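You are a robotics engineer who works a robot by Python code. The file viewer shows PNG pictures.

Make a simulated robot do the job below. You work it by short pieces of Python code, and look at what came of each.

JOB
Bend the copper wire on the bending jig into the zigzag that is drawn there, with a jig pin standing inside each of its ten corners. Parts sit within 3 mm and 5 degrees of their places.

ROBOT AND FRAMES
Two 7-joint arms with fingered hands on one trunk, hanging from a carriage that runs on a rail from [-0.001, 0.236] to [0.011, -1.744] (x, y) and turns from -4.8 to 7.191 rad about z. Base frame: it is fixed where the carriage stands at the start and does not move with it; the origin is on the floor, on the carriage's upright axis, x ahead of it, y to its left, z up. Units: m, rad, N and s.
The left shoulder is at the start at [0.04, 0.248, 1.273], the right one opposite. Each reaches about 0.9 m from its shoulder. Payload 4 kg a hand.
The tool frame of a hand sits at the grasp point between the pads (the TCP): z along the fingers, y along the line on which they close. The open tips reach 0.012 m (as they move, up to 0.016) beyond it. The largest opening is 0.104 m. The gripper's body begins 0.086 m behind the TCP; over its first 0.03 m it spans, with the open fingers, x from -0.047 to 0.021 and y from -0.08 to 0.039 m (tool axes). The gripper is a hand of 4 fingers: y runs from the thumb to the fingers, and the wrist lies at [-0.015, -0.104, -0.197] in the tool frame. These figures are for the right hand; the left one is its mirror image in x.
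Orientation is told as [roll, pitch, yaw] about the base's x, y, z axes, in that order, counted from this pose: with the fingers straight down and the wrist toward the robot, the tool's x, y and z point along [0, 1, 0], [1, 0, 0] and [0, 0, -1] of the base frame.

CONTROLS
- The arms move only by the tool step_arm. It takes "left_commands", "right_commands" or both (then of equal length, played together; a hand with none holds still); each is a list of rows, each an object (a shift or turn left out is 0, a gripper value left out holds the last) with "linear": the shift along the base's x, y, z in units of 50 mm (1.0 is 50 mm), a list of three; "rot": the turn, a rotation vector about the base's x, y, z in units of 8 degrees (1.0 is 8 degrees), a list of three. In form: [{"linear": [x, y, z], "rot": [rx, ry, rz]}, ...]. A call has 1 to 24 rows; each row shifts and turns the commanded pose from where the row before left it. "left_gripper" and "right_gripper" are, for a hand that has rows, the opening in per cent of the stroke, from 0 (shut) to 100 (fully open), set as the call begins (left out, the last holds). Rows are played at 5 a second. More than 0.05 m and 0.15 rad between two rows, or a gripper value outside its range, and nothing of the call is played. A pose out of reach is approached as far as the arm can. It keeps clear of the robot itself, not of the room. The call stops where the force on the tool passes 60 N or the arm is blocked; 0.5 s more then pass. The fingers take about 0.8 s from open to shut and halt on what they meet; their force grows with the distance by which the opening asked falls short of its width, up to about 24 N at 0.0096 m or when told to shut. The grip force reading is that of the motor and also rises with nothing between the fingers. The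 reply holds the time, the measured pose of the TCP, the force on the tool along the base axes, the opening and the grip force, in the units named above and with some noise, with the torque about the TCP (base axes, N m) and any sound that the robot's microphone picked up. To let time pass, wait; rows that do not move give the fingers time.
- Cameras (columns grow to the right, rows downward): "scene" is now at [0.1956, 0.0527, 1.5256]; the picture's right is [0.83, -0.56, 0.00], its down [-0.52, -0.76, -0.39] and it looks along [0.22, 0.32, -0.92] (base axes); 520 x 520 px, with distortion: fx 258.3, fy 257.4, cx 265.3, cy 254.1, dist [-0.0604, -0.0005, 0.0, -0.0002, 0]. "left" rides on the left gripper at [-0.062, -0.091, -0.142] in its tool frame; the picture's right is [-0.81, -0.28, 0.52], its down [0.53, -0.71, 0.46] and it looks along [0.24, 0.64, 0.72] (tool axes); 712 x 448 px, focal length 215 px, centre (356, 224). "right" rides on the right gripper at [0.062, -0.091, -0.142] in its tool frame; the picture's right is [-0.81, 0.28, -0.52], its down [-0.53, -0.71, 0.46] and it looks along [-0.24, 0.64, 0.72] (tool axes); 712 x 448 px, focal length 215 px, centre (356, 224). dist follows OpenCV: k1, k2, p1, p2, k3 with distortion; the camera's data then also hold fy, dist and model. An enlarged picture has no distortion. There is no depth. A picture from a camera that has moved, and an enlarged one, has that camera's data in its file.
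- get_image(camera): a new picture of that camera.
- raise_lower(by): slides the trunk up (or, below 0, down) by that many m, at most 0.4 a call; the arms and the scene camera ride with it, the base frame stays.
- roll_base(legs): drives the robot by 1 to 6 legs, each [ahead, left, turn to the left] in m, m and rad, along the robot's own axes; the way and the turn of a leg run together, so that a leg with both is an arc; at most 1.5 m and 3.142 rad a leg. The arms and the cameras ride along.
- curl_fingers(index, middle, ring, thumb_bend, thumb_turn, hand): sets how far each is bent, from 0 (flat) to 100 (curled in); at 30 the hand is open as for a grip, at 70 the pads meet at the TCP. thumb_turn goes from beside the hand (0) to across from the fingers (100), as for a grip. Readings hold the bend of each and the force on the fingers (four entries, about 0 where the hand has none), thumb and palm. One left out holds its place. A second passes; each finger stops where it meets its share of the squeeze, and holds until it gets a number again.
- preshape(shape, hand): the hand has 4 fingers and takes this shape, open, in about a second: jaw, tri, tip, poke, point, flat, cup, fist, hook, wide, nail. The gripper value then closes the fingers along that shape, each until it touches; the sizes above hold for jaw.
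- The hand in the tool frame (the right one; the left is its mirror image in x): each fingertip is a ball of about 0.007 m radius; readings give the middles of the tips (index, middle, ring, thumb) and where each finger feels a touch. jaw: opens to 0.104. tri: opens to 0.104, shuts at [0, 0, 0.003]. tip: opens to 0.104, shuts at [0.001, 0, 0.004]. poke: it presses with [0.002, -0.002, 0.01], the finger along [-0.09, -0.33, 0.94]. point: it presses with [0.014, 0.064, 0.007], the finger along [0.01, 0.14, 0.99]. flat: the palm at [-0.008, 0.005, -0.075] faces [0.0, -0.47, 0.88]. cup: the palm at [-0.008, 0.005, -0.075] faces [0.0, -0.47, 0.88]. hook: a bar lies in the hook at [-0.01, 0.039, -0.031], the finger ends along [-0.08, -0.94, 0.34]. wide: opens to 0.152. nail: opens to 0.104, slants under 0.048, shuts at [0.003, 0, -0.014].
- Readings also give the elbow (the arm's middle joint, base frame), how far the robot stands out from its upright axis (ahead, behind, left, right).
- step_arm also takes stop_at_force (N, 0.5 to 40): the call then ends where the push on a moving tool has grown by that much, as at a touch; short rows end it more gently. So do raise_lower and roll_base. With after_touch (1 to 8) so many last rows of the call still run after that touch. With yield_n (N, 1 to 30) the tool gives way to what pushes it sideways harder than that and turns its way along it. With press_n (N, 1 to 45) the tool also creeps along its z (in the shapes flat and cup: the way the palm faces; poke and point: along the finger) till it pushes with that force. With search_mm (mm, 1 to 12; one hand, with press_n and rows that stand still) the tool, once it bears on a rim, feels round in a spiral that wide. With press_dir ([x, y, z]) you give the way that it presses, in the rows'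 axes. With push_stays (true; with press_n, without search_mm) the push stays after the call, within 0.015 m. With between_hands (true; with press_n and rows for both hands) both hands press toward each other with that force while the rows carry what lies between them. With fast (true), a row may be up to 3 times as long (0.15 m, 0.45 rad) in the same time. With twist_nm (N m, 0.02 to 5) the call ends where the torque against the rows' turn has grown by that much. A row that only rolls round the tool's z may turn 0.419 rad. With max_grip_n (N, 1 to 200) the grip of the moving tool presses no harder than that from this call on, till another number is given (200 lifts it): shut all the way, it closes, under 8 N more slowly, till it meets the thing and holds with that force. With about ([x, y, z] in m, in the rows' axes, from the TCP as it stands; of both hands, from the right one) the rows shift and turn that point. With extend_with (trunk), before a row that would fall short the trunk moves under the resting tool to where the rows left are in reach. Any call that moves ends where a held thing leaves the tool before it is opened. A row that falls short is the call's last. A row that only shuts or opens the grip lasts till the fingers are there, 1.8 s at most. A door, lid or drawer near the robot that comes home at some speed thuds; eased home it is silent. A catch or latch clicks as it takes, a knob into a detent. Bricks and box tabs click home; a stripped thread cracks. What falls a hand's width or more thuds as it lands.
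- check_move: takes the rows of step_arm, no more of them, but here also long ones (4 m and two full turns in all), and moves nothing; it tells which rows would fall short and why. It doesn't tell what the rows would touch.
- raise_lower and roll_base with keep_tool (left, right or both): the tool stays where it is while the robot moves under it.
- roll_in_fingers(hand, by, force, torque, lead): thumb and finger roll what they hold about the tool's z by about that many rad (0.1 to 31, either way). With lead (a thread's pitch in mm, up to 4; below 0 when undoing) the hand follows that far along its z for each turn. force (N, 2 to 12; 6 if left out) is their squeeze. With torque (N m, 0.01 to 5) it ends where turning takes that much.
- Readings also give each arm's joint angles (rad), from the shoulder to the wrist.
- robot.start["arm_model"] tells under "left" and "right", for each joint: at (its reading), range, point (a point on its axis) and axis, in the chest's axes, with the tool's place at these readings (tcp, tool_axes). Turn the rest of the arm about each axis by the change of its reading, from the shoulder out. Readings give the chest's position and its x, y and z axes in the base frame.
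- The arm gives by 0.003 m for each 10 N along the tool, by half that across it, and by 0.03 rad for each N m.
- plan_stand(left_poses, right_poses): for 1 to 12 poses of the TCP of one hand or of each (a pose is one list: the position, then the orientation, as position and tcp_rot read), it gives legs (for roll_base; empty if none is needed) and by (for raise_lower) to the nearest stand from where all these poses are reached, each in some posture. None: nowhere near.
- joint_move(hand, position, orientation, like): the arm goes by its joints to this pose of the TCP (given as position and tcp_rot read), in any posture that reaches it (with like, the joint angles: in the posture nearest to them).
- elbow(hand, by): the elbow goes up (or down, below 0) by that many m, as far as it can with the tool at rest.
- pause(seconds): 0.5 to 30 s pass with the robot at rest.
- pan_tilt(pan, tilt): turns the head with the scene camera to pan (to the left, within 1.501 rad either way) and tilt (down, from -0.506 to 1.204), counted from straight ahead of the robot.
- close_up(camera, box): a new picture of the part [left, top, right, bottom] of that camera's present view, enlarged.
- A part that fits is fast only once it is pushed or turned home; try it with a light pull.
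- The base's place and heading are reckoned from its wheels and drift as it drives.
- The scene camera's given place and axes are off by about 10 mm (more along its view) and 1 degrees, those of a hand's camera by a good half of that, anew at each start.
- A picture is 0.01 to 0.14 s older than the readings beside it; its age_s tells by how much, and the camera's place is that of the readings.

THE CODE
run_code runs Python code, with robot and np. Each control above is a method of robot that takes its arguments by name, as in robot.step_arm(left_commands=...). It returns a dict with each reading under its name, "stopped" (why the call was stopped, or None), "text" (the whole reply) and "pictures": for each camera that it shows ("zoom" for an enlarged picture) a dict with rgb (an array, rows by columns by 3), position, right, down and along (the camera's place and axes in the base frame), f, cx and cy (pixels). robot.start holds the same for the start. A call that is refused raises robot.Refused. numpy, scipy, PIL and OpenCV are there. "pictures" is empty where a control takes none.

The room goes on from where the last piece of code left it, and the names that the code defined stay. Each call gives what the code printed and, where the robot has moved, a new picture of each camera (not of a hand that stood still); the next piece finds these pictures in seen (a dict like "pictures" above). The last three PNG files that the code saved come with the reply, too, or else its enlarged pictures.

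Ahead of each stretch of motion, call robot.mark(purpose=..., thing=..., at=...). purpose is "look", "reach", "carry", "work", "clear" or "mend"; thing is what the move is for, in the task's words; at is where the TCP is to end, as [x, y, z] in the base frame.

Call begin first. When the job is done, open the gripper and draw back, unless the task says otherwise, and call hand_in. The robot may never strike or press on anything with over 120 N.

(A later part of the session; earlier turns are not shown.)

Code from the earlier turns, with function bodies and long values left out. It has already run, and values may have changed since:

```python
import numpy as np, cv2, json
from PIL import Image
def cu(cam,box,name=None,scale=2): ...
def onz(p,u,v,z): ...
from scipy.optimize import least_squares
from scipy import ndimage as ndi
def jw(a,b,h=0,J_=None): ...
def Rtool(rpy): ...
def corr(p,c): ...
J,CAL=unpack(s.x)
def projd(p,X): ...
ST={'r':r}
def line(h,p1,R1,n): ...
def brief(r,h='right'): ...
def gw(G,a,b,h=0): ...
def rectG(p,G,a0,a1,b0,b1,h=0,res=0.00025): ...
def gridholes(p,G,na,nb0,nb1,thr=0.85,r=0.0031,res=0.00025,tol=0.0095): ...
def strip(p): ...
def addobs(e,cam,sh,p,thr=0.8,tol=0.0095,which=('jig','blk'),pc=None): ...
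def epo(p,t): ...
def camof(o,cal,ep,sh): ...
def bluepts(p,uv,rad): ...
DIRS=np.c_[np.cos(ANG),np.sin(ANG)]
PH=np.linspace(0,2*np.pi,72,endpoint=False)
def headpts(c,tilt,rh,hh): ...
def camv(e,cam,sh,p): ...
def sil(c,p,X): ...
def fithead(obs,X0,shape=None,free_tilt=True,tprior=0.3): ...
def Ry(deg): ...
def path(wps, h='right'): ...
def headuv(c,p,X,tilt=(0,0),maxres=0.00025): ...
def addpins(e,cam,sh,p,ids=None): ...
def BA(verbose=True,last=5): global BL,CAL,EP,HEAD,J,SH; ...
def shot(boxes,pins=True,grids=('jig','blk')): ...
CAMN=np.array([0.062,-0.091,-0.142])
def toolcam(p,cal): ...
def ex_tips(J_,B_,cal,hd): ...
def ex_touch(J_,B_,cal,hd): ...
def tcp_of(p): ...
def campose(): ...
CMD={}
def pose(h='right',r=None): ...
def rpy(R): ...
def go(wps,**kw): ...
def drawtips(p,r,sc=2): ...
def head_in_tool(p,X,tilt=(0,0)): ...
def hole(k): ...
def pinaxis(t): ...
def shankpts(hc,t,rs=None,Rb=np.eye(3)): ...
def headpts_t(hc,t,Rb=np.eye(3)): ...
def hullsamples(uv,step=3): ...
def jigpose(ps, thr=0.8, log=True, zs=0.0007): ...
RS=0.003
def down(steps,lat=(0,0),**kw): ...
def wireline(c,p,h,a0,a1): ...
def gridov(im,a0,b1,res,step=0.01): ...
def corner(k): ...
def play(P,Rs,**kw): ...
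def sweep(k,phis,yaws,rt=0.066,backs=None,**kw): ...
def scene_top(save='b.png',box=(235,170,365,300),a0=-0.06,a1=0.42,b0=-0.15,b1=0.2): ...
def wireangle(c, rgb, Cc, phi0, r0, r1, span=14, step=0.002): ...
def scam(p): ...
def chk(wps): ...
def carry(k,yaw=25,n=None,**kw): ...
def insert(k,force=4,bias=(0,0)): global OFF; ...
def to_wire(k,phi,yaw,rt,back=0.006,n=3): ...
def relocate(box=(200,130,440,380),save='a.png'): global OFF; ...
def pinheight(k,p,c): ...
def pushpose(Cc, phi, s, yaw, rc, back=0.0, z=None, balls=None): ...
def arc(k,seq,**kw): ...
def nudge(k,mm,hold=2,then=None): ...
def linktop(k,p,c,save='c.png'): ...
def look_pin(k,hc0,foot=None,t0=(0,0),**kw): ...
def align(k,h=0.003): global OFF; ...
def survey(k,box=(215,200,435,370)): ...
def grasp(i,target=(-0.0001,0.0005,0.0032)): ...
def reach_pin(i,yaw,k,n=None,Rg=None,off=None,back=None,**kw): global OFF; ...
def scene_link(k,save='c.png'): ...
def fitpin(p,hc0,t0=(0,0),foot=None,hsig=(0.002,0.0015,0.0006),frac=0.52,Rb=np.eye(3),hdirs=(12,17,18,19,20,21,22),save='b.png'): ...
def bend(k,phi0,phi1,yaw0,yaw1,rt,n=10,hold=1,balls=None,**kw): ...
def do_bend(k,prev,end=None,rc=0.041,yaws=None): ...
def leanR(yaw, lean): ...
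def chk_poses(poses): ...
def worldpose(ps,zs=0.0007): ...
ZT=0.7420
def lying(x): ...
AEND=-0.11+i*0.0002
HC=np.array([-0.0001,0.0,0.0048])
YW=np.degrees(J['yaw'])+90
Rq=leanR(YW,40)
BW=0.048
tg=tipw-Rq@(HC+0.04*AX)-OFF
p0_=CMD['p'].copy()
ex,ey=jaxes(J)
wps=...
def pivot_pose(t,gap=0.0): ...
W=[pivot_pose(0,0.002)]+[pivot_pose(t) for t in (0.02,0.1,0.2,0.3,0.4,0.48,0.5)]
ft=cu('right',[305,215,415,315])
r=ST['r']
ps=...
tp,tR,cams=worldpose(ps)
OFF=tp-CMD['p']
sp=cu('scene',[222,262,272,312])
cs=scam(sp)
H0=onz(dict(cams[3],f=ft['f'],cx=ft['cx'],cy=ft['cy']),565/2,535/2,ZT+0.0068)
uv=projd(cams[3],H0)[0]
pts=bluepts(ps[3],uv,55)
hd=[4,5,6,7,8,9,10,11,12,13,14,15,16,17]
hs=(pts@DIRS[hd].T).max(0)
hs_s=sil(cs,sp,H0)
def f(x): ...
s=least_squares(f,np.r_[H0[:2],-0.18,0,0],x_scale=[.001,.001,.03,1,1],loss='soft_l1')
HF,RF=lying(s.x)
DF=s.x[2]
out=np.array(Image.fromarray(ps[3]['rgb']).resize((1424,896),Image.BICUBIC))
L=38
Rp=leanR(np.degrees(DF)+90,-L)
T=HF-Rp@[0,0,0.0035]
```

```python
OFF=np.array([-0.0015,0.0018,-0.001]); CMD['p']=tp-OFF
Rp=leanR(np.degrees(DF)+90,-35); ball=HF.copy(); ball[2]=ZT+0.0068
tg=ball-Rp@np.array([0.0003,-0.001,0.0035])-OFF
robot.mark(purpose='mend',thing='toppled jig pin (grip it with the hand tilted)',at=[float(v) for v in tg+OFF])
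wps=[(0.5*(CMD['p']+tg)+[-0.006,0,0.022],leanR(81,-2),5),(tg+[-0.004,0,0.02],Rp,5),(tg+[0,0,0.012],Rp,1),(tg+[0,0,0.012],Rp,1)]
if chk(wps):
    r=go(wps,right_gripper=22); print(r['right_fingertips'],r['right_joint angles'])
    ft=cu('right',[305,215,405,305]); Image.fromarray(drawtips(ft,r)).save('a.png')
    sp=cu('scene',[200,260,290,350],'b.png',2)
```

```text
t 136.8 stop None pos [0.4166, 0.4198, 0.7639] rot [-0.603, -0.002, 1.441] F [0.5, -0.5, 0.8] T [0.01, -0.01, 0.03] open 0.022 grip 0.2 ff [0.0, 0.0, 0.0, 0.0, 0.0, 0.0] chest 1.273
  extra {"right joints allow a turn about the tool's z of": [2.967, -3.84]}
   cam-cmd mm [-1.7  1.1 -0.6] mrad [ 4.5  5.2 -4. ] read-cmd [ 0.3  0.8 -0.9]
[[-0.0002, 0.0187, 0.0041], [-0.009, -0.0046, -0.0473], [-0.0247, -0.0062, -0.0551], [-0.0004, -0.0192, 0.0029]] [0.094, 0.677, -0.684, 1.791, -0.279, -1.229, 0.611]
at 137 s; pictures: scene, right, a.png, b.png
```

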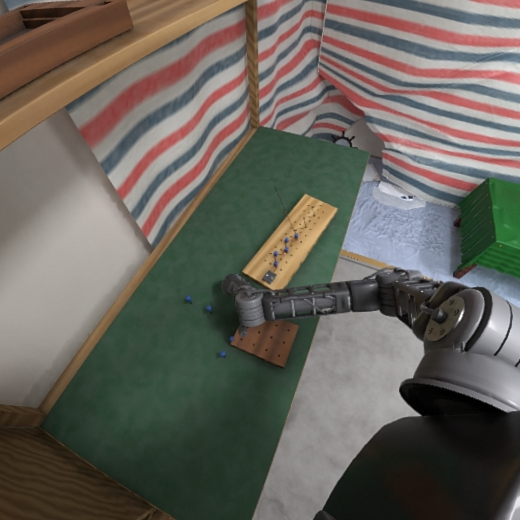

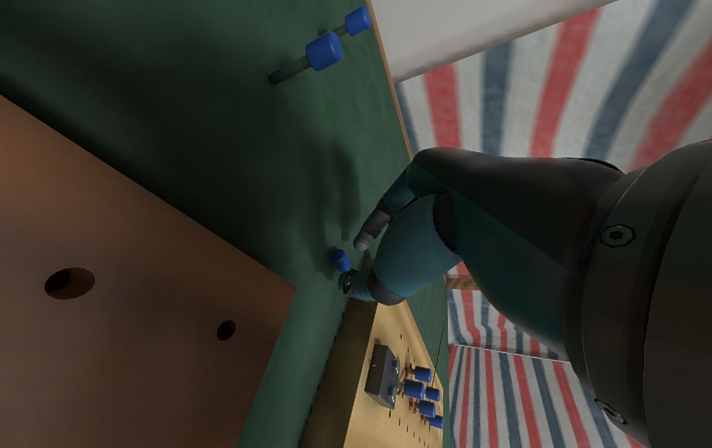

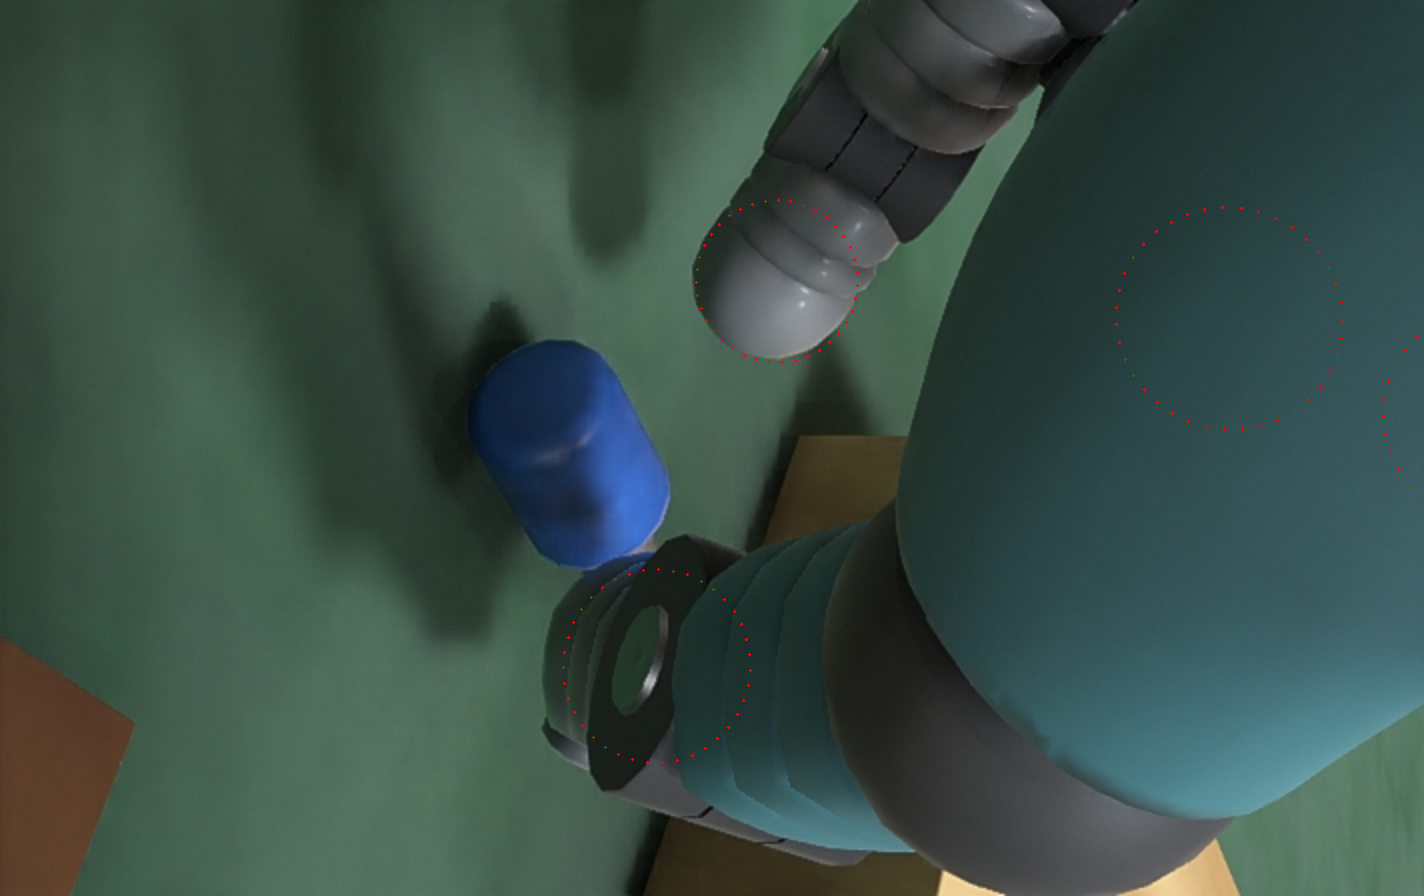

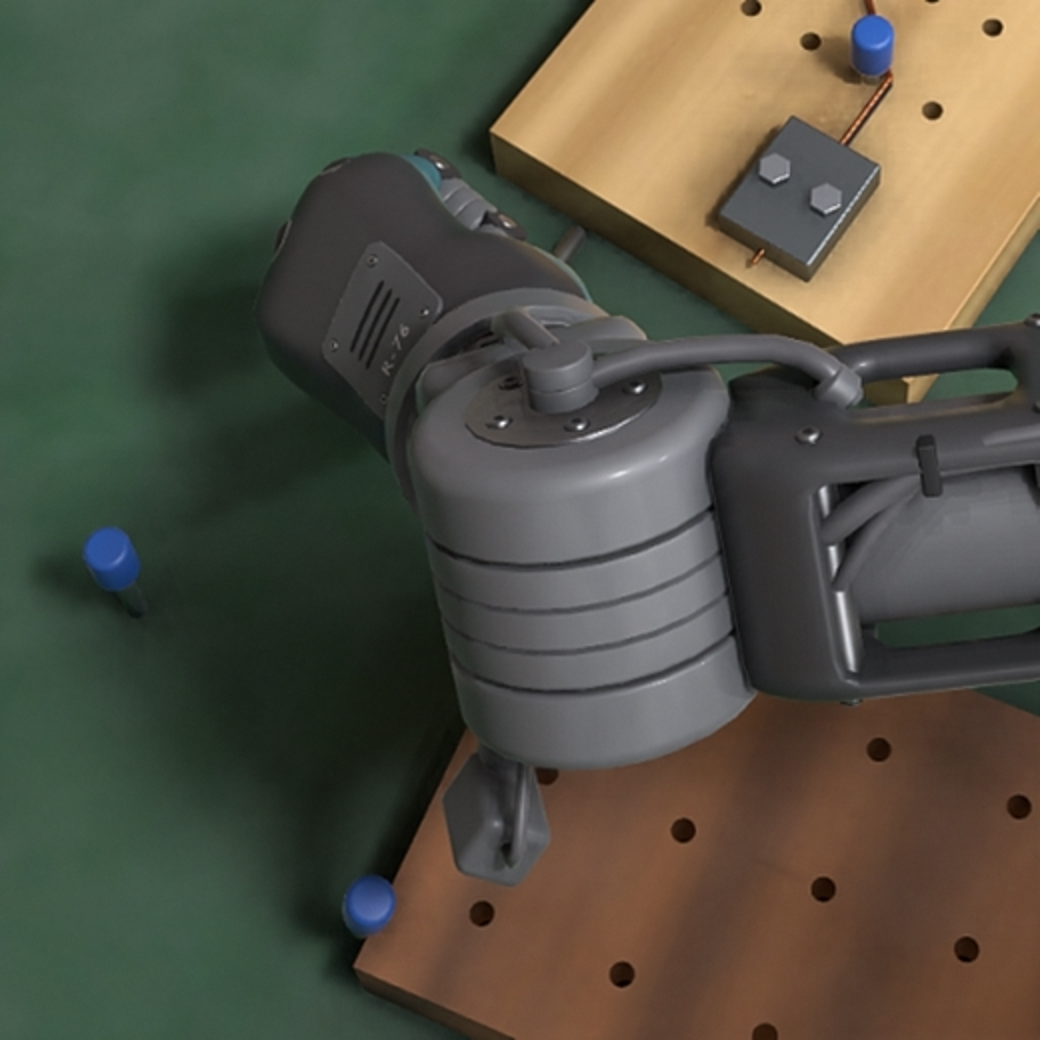

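```python
def head_rel(ft,tR,tp,zsig=0.0008):
    c=toolcam(ft,CAL['right']); Rb=tR.T@RF; h0=tR.T@(HF-tp); pts=bluepts(ft,projd(c,h0)[0],60); hs=(pts@DIRS.T).max(0)
    f=lambda x:np.r_[((projd(c,headpts_t(x[:3],x[3:5],Rb))@DIRS.T).max(0)-hs)/1.0,(x[:3]-h0)/zsig,x[3:5]/0.03]
    s=least_squares(f,np.r_[h0,0,0],x_scale=[.001]*3+[.03]*2,loss='soft_l1'); print('head in tool',np.round(s.x[:3]*1000,1),'prior',np.round(h0*1000,1),'dtilt',np.round(np.degrees(s.x[3:5]),1),'res',round(np.median(np.abs(s.fun[:24])),2))
    return s.x[:3],Rb@pinaxis(s.x[3:5])
tp,tR=ST['cp']; h,Rb=head_rel(ft,tR,tp,0.0012)
d=tR@(h-np.array([0.0003,-0.0005,0.0035])); d[2]-=0.0003; print('move',np.round(d*1000,1))
tg=CMD['p']+d
r=go([(tg+[0,0,0.003],Rp,2),(tg,Rp,1),(tg,Rp,1)]); print(r['right_fingertips'],r.get('right_touch'))
ft=cu('right',[305,215,405,305]); Image.fromarray(drawtips(ft,r)).save('a.png')
tp,tR=ST['cp']; h,Rb=head_rel(ft,tR,tp,0.0012); print('head minus pinch, world',np.round(tR@(h-[0.0003,-0.0005,0.0035])*1000,1))
```

```text
head in tool [ 8.9 -2.3 11.6] prior [ 7.2 -0.3 13.8] dtilt [ 0.3 -1. ] res 0.41
move [ -2.7  -1.5 -11.8]
t 137.8 stop None pos [0.416, 0.4178, 0.7524] rot [-0.603, -0.002, 1.441] F [0.5, -0.8, -0.1] T [0.04, 0.0, 0.0] open 0.022 grip 0.0 ff [0.0, 0.0, 0.0, 0.1, 0.1, 0.0] chest 1.273
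  extra {"right joints allow a turn about the tool's z of": [2.793, -3.84]}
   cam-cmd mm [-0.9  0.6 -0.1] mrad [ 3.3  7.8 -4.2] read-cmd [ 2.4  0.3 -0.6]
[[-0.0002, 0.0187, 0.0041], [-0.009, -0.0046, -0.0473], [-0.0247, -0.0062, -0.0551], [-0.0004, -0.0192, 0.0029]] None
head in tool [0.5 1.3 5.5] prior [-0.5  1.9  5.3] dtilt [-2.7 -0.2] res 0.54
head minus pinch, world [ 1.2  1.6 -1.8]
at 138 s; pictures: scene, right, a.png
```

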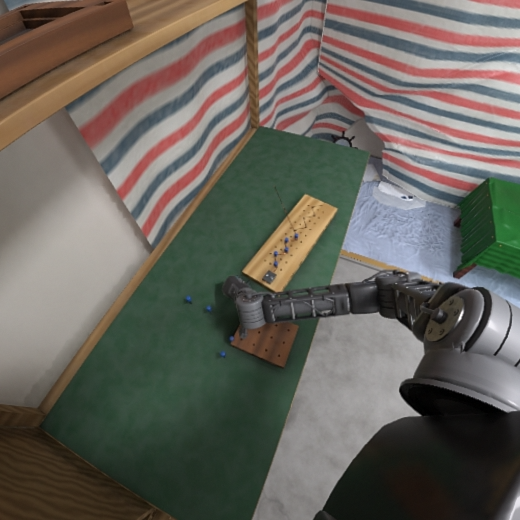

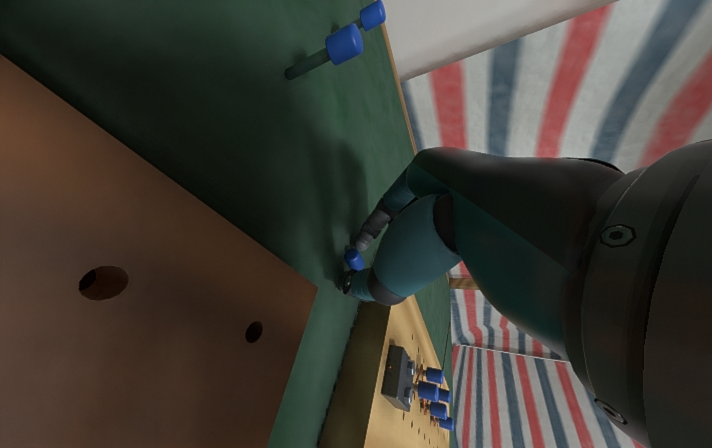

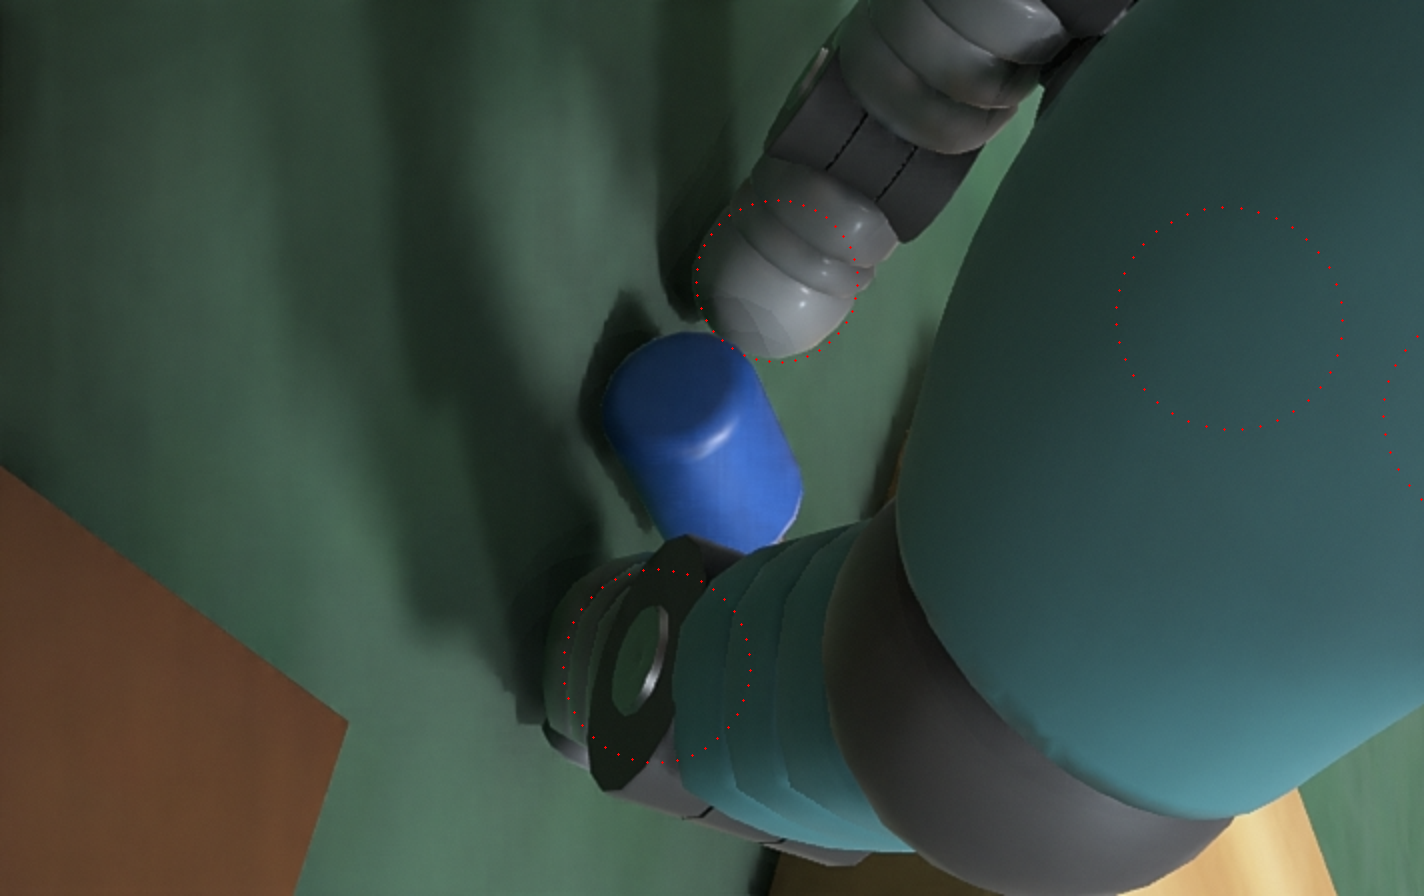

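```python
tg=CMD['p']+[0.0008,0.0013,-0.0022]
r=go([(tg,Rp,1),(tg,Rp,1)]); print(r['right_fingertips'],r.get('right_touch'))
ft=cu('right',[305,215,405,305]); tp,tR=ST['cp']; h,Rb=head_rel(ft,tR,tp,0.0012); dv=tR@(h-[0.0003,-0.0005,0.0035]); print('head minus pinch, world',np.round(dv*1000,1))
if dv[2]>-0.0012 or r.get('right_touch'):
    r=go([(tg,Rp,4)],right_gripper=0,max_grip_n=6); print(r['right_fingertips'],r.get('right_touch'))
    ft=cu('right',[305,215,405,305])
Image.fromarray(drawtips(ft,r)).save('a.png')
```

```text
t 138.4 stop None pos [0.4153, 0.4194, 0.7514] rot [-0.603, -0.002, 1.441] F [-1.0, -0.6, 2.9] T [-0.02, -0.01, 0.03] open 0.0226 grip 0.1 ff [0.7, 0.2, 0.0, 0.0, 2.1, 0.1] chest 1.273
  extra {'right_touch': [[0.003, 0.0195, 0.0111], None, None, [0.0021, -0.0238, 0.0116]], "right joints allow a turn about the tool's z of": [2.793, -3.84]}
   cam-cmd mm [-1.5  1.5  1.5] mrad [ 3.4  6.7 -1.8] read-cmd [0.9 0.6 0.6]
[[-0.0002, 0.0187, 0.0041], [-0.009, -0.0046, -0.0473], [-0.0247, -0.0062, -0.0551], [-0.0009, -0.0205, 0.0027]] [[0.003, 0.0195, 0.0111], None, None, [0.0021, -0.0238, 0.0116]]
head in tool [-0.1 -0.4  5.1] prior [-0.9 -0.4  4.9] dtilt [-5.5  0.6] res 0.62
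head minus pinch, world [ 1.2 -0.  -1.1]
t 139.7 stop None pos [0.4159, 0.4211, 0.7516] rot [-0.604, -0.005, 1.441] F [-0.3, -0.7, 4.0] T [0.06, 0.0, -0.01] open 0.0068 grip 5.8 ff [8.2, 0.1, 0.0, 0.1, 5.5, 0.0] chest 1.273
  extra {'left_mean force': [-0.09, 0.1, -0.01], 'right_mean force': [-0.38, 0.3, 3.08], 'right_touch': [[0.0021, 0.009, 0.008], None, None, [0.0016, -0.0059, 0.0045]], "right joints allow a turn about the tool's z of": [2.793, -3.84]}
   cam-cmd mm [-0.   2.7  1. ] mrad [ 7.5  6.2 -2.7] read-cmd [1.5 2.3 0.8]
[[0.0012, 0.0117, 0.0043], [-0.0088, -0.0037, -0.0497], [-0.0251, -0.0065, -0.0571], [-0.0006, -0.011, 0.0026]] [[0.0021, 0.009, 0.008], None, None, [0.0016, -0.0059, 0.0045]]
at 140 s; pictures: scene, right, a.png
```

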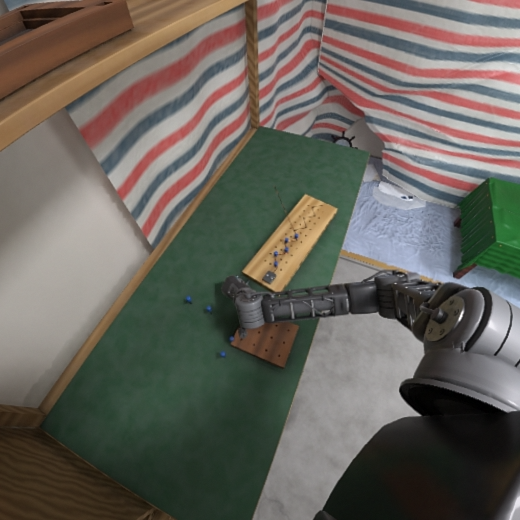

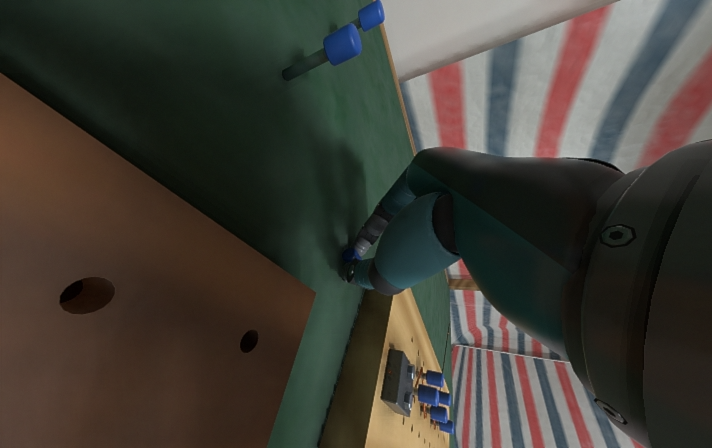

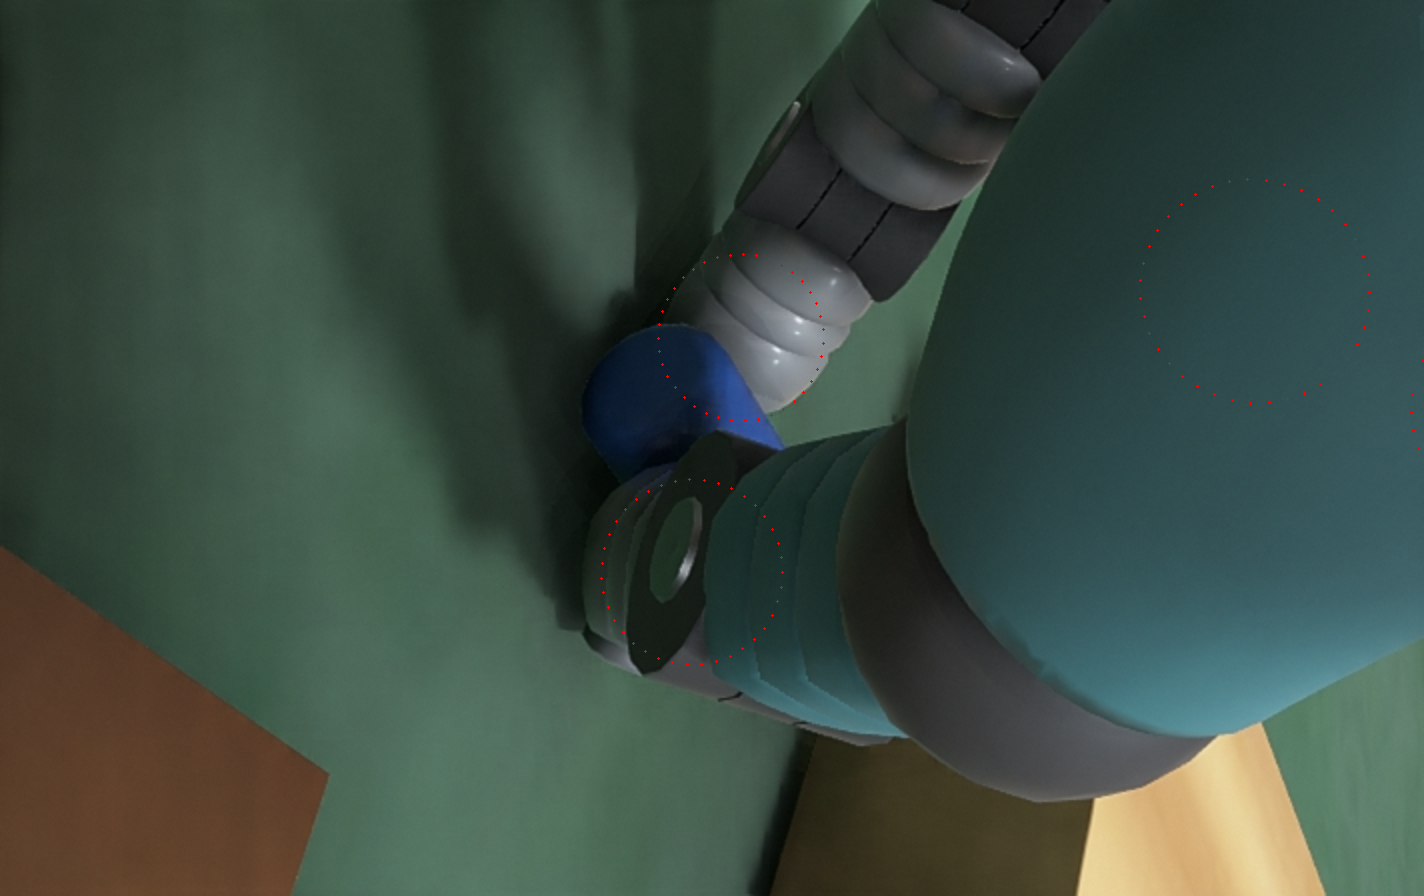

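```python
tp,tR=ST['cp']; AX=tR.T@RF[:,2]; HC=np.array([0.0005,0.0,0.0048]); print('axis in tool',np.round(AX,3))
beta=np.degrees(np.arctan2(-AX[0],AX[2])); Ri=leanR(40,beta); print(beta,np.round(Ri@AX,3))
OFF=np.array([-0.0008,0.0015,-0.0008]); hv=hole(5)+[0,0,0.013]-Ri@(HC+0.04*AX)-OFF
robot.mark(purpose='carry',thing='jig pin for corner 6',at=[float(v) for v in hole(5)+[0,0,0.02]])
p0_=CMD['p'].copy()
wps=[(p0_+[-0.002,0,0.008],Rp,1),(p0_+[-0.004,0,0.05],Rp,2),(p0_+[0.03,-0.01,0.105],leanR(76,-18),3),(hv+[-0.03,0.006,0.036],leanR(44,beta-6),11),(hv+[0,0,0.01],Ri,2),(hv,Ri,1),(hv,Ri,1)]
if chk(wps):
    r=go(wps); print(r['right_fingertips'],r.get('right_touch'),r['right_joint angles'])
    ft=cu('right',[315,235,405,305]); Image.fromarray(drawtips(ft,r)).save('a.png')
    u,v=projd(scam(robot.get_image(camera='scene')['pictures']['scene']),hole(5)+[0,0,0.02])[0]
    sp=cu('scene',[int(u-24),int(v-24),int(u+24),int(v+24)],'b.png',2)
```

```text
axis in tool [-0.766  0.002  0.643]
50.01835692639461 [ 0.002  0.001 -1.   ]
t 144.3 stop None pos [0.7095, 0.3352, 0.8264] rot [0.88, -0.003, 0.694] F [-0.3, -0.4, 0.0] T [-0.02, -0.02, -0.03] open 0.0068 grip 3.6 ff [3.3, 0.0, 0.0, 0.0, 3.4, 0.1] chest 1.2724
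  extra {'right_touch': [[0.0011, 0.0057, 0.0056], None, None, [0.0006, -0.0065, 0.0048]], "right joints allow a turn about the tool's z of": [2.094, -0.698]}
   cam-cmd mm [-0.7  1.6 -2. ] mrad [ 6.6 -0.6 -3.3] read-cmd [ 0.6  1.6 -0.9]
[[0.0009, 0.0112, 0.0036], [-0.0082, -0.0042, -0.0543], [-0.0253, -0.0059, -0.0622], [0.0001, -0.0111, 0.0034]] [[0.0011, 0.0057, 0.0056], None, None, [0.0006, -0.0065, 0.0048]] [-0.255, 0.77, 0.412, 1.15, 1.878, -0.721, -0.229]
at 144 s; pictures: scene, right, a.png, b.png
```

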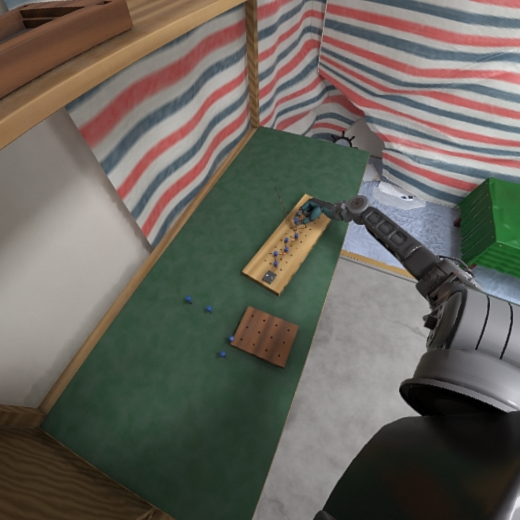

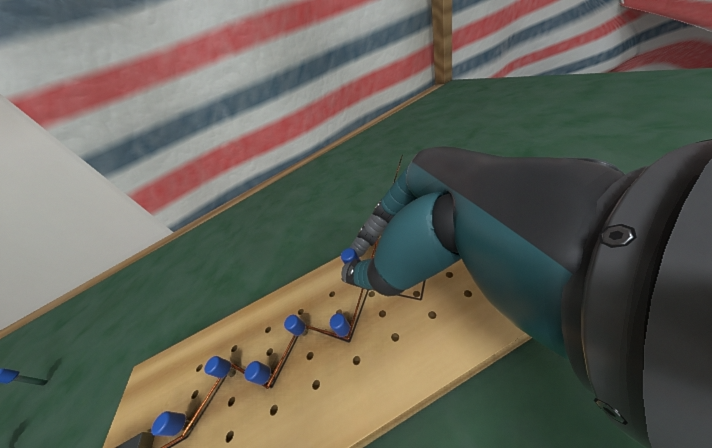

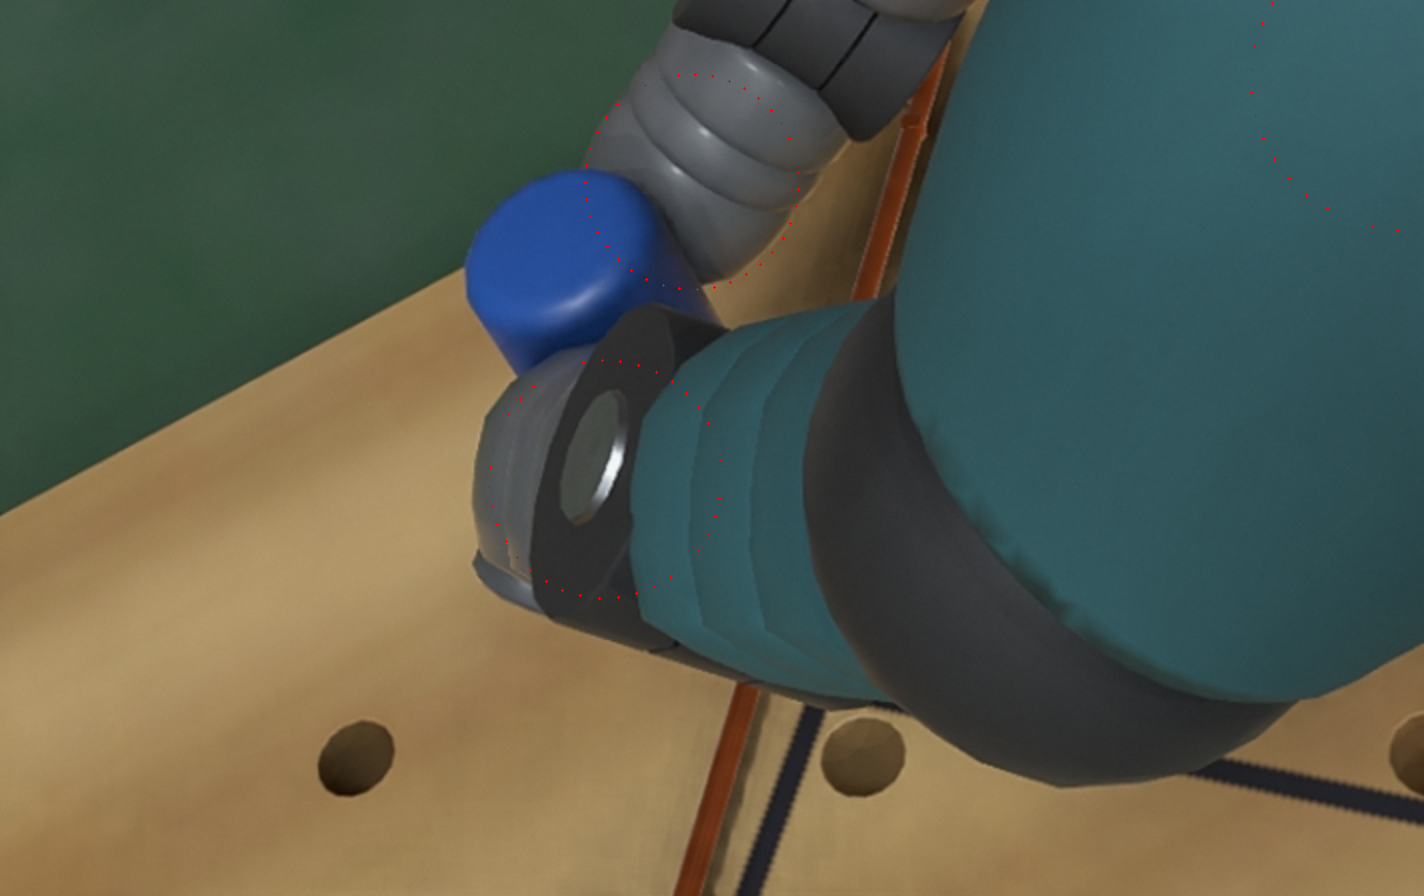

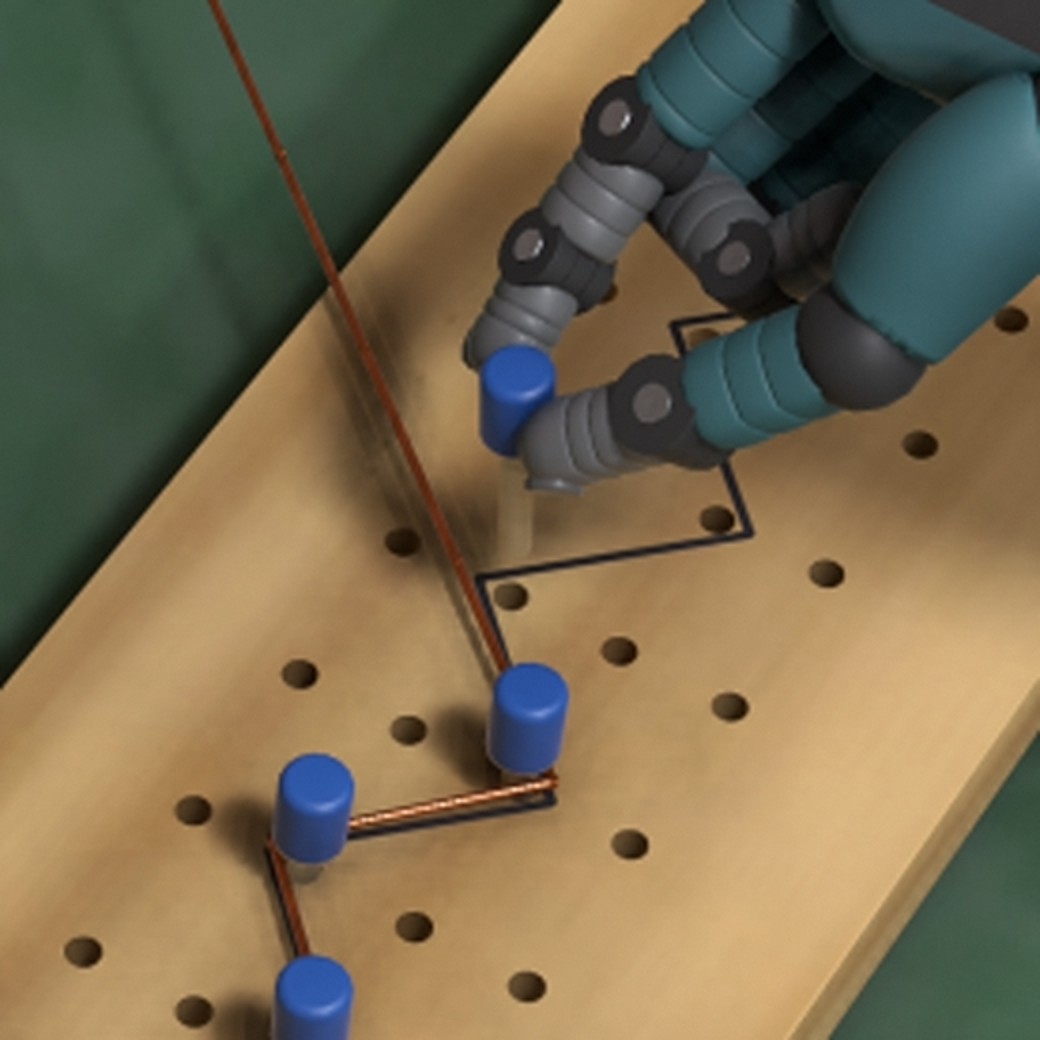

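```python
def scene_reg(p):
    c=scam(p); H=gridholes(c,J,10,-1,2,thr=0.82,tol=0.004); X=jw(H[:,0]*J['pa'],H[:,1]*J['pb'],np.zeros(len(H)))
    f=lambda x:np.r_[((projd(corr(c,x),X)-H[:,2:4])/0.25).ravel(),x/np.array([.0007]*3+[.0015]*3)]
    s=least_squares(f,np.zeros(6),x_scale=0.001,loss='soft_l1'); print('scene holes',len(H),'rms',round(np.sqrt(np.mean(s.fun**2)),2)); return corr(c,s.x)
def fit2(k,x0,hdirs_h=(10,11,12,13,14,15,16,17,18,19,20,21),hdirs_s=(8,9,10,11,12,13,14,15,16,17,18,19,20,21,22,23),foot=None):
    ft=cu('right',[315,235,405,305]); wide=cu('right',[255,255,480,400]); tp,tR,cams=jigpose([wide,ft]); ch=cams[1]
    u,v=projd(scam(robot.get_image(camera='scene')['pictures']['scene']),hole(k)+[0,0,0.02])[0]
    sp=cu('scene',[int(u-24),int(v-24),int(u+24),int(v+24)]); cs=scene_reg(sp); Rb=np.diag([1.,-1,-1])
    ph=bluepts(ft,projd(ch,x0[:3])[0],70); psn=bluepts(sp,projd(cs,x0[:3])[0],24); a,b=list(hdirs_h),list(hdirs_s)
    hh,hs=(ph@DIRS[a].T).max(0),(psn@DIRS[b].T).max(0); ax=lambda x:(Rb@pinaxis(x[3:5]))[:,2]
    def base(x):
        P=headpts_t(x[:3],x[3:5],Rb)
        return np.r_[((projd(ch,P)@DIRS[a].T).max(0)-hh)/1.2,((projd(cs,P)@DIRS[b].T).max(0)-hs)/0.5,(x[3:5]-x0[3:5])/0.05,(x[:3]-x0[:3])/0.003]
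    xs=[.001]*3+[.03]*2; x=least_squares(base,x0,x_scale=xs,loss='soft_l1').x; print('heads only',np.round((x[:3]-hole(k))*1000,2),np.round(np.degrees(x[3:5]),1))
    img=cv2.GaussianBlur(sp['rgb'].astype(np.float32),(0,0),0.7)
    def edge(x,ts):
        P,N=hullsamples(projd(cs,shankpts(x[:3],x[3:5],RS,Rb)),1.0); f_,h_=projd(cs,x[:3]+0.04*ax(x))[0],projd(cs,x[:3]+0.008*ax(x))[0]
        s=(P-f_)@(h_-f_)/np.sum((h_-f_)**2); P,N=P[s<0.5],N[s<0.5]; Q=P[:,None]+N[:,None]*ts[None,:,None]
        v=cv2.remap(img,Q[...,0].astype(np.float32),Q[...,1].astype(np.float32),cv2.INTER_CUBIC); return P,N,np.linalg.norm(np.gradient(v,axis=1),axis=2)
    best=-1; x1=x.copy()
    for da in np.radians(np.arange(-5,5.1,0.4)):
        for db in np.radians(np.arange(-5,5.1,0.4)):
            y=x1.copy(); y[3:5]+=[da,db]; P,N,g=edge(y,np.array([-.5,0,.5])); g=np.sqrt(np.minimum(g[:,1],4)); end=N[:,1]>0.6; sc=g[~end].mean()+0.5*g[end].mean()
            if sc>best: best=sc; x=y
    for w in(1.5,1.0):
        ts=np.arange(-w,w+.01,0.1); P,N,g=edge(x,ts); g=ndi.uniform_filter1d(g,3,axis=0); E=P+N*ts[g.argmax(1)][:,None]
        x=least_squares(lambda x:np.r_[base(x),((projd(cs,shankpts(x[:3],x[3:5],RS,Rb))@N.T).max(0)-(E*N).sum(1))/0.8],x,x_scale=xs,loss='soft_l1').x
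    tipw=x[:3]+0.04*ax(x); e=tipw-hole(k); print('tip-hole',np.round(e*1000,2),'axis deg',np.round(np.degrees(ax(x)[:2]),1),'head',np.round((x[:3]-hole(k))*1000,2),'res hand/scene',np.round(np.abs(base(x)[:len(a)]).mean(),2),np.round(np.abs(base(x)[len(a):len(a)+len(b)]).mean(),2))
    u,v=projd(cs,x[:3]+0.025*ax(x))[0].astype(int); S=6; crop=sp['rgb'][v-85:v+65,u-50:u+50].astype(np.float32)
    raw=np.array(Image.fromarray(np.clip((crop-np.median(crop,axis=(0,1)))*2.5+128,0,255).astype(np.uint8)).resize((100*S,150*S),Image.BICUBIC)); out=raw.copy()
    for PP in (shankpts(x[:3],x[3:5],RS,Rb),headpts_t(x[:3],x[3:5],Rb),hole(k)+np.c_[0.0032*np.cos(PH),0.0032*np.sin(PH),0*PH]):
        for uu,vv in hullsamples(projd(cs,PP),2)[0]: cv2.circle(out,(int((uu-u+50+.5)*S),int((vv-v+85+.5)*S)),1,(255,0,0),-1)
    Image.fromarray(np.hstack([raw,out])).save('b.png')
    ST.update(tp=tp,tR=tR,tip=tR.T@(tipw-tp),hc=tR.T@(x[:3]-tp),axv=tR.T@ax(x),e=e); print('in tool: head',np.round(ST['hc']*1000,1),'tip',np.round(ST['tip']*1000,1),'true-cmd',np.round((tp-CMD['p'])*1000,1))
    return x
tp,tR=ST['cp']; x=fit2(5,np.r_[tp+tR@HC,0,0])
```

```text
jigpose holes [11, 1] shift [-0.3  1.9  0.3 -0.5  1.  -0.3] rms 0.48
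scene holes 11 rms 0.15
heads only [-1.53  3.11 53.72] [5.3 9.7]
tip-hole [-2.4  -0.07 13.81] axis deg [-0.6 -5. ] head [-2.    3.41 53.66] res hand/scene 0.49 2.26
in tool: head [ 3.1 -0.5  5.5] tip [-29.1  -3.2  29.1] true-cmd [-1.   3.6 -1.7]
at 144 s; pictures: b.png
```

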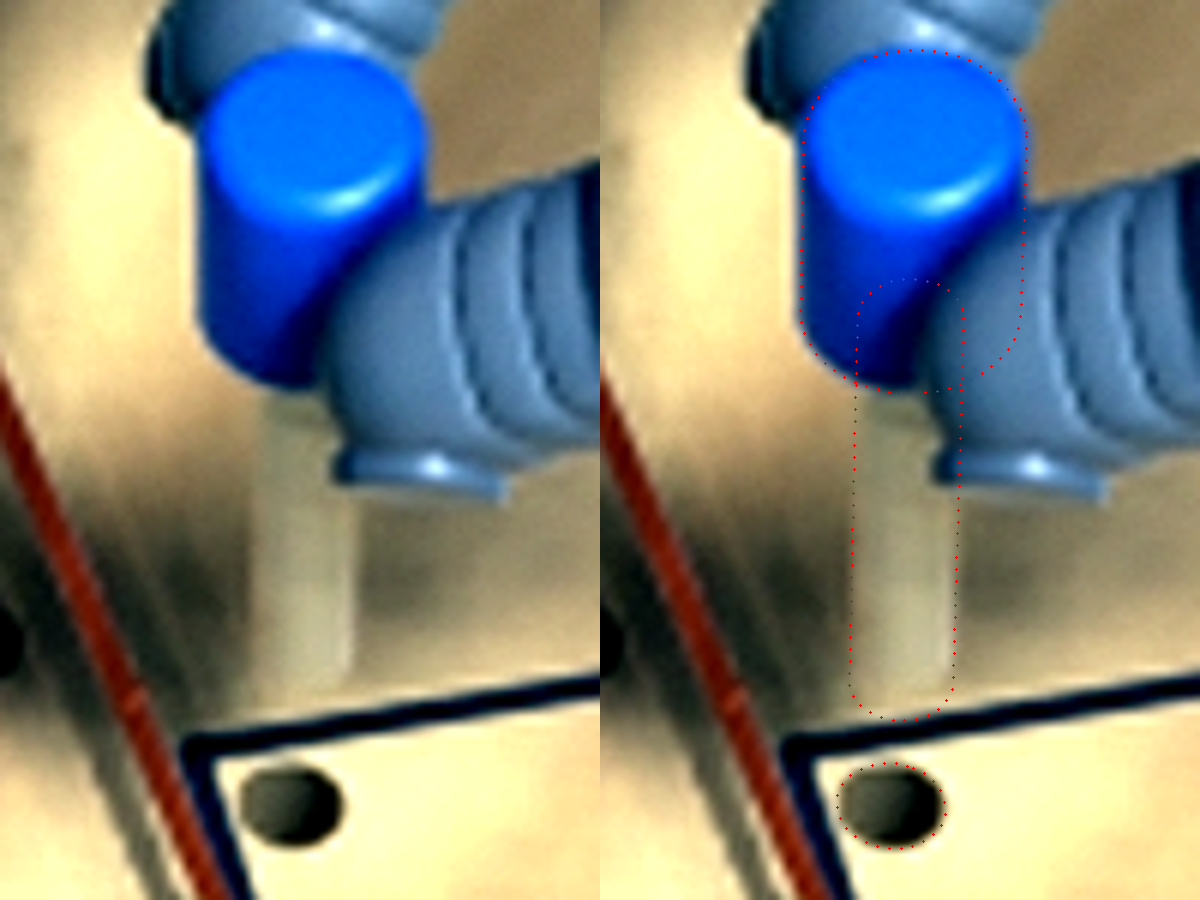

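```python
k=5
x0=np.r_[hole(5)+np.array([-2.0,3.4,53.7])/1000, 0,0]
print(ST['axv'], ST['tR']@ST['axv'])
sc=robot.get_image(camera='scene')['pictures']['scene']
Image.fromarray(sc['rgb']).resize((1040,1040),Image.BICUBIC).save('a.png')
u,v=projd(scam(sc),hole(k)+[0,0,0.02])[0]
sp=cu('scene',[int(u-24),int(v-24),int(u+24),int(v+24)])
Image.fromarray(sp['rgb']).resize((1040,1040),Image.BICUBIC).save('b.png')
hp=robot.get_image(camera='right')['pictures']['right']
Image.fromarray(hp['rgb']).resize((1424,896),Image.BICUBIC).save('c.png')
print(sp['rgb'].shape, sp['position'])
```

```text
[-0.80487935 -0.06711534  0.58963104] [-0.01009382 -0.08715745 -0.99614341]
(520, 520, 3) [0.1036 0.2033 1.5367]
at 144 s; pictures: a.png, b.png, c.png
```

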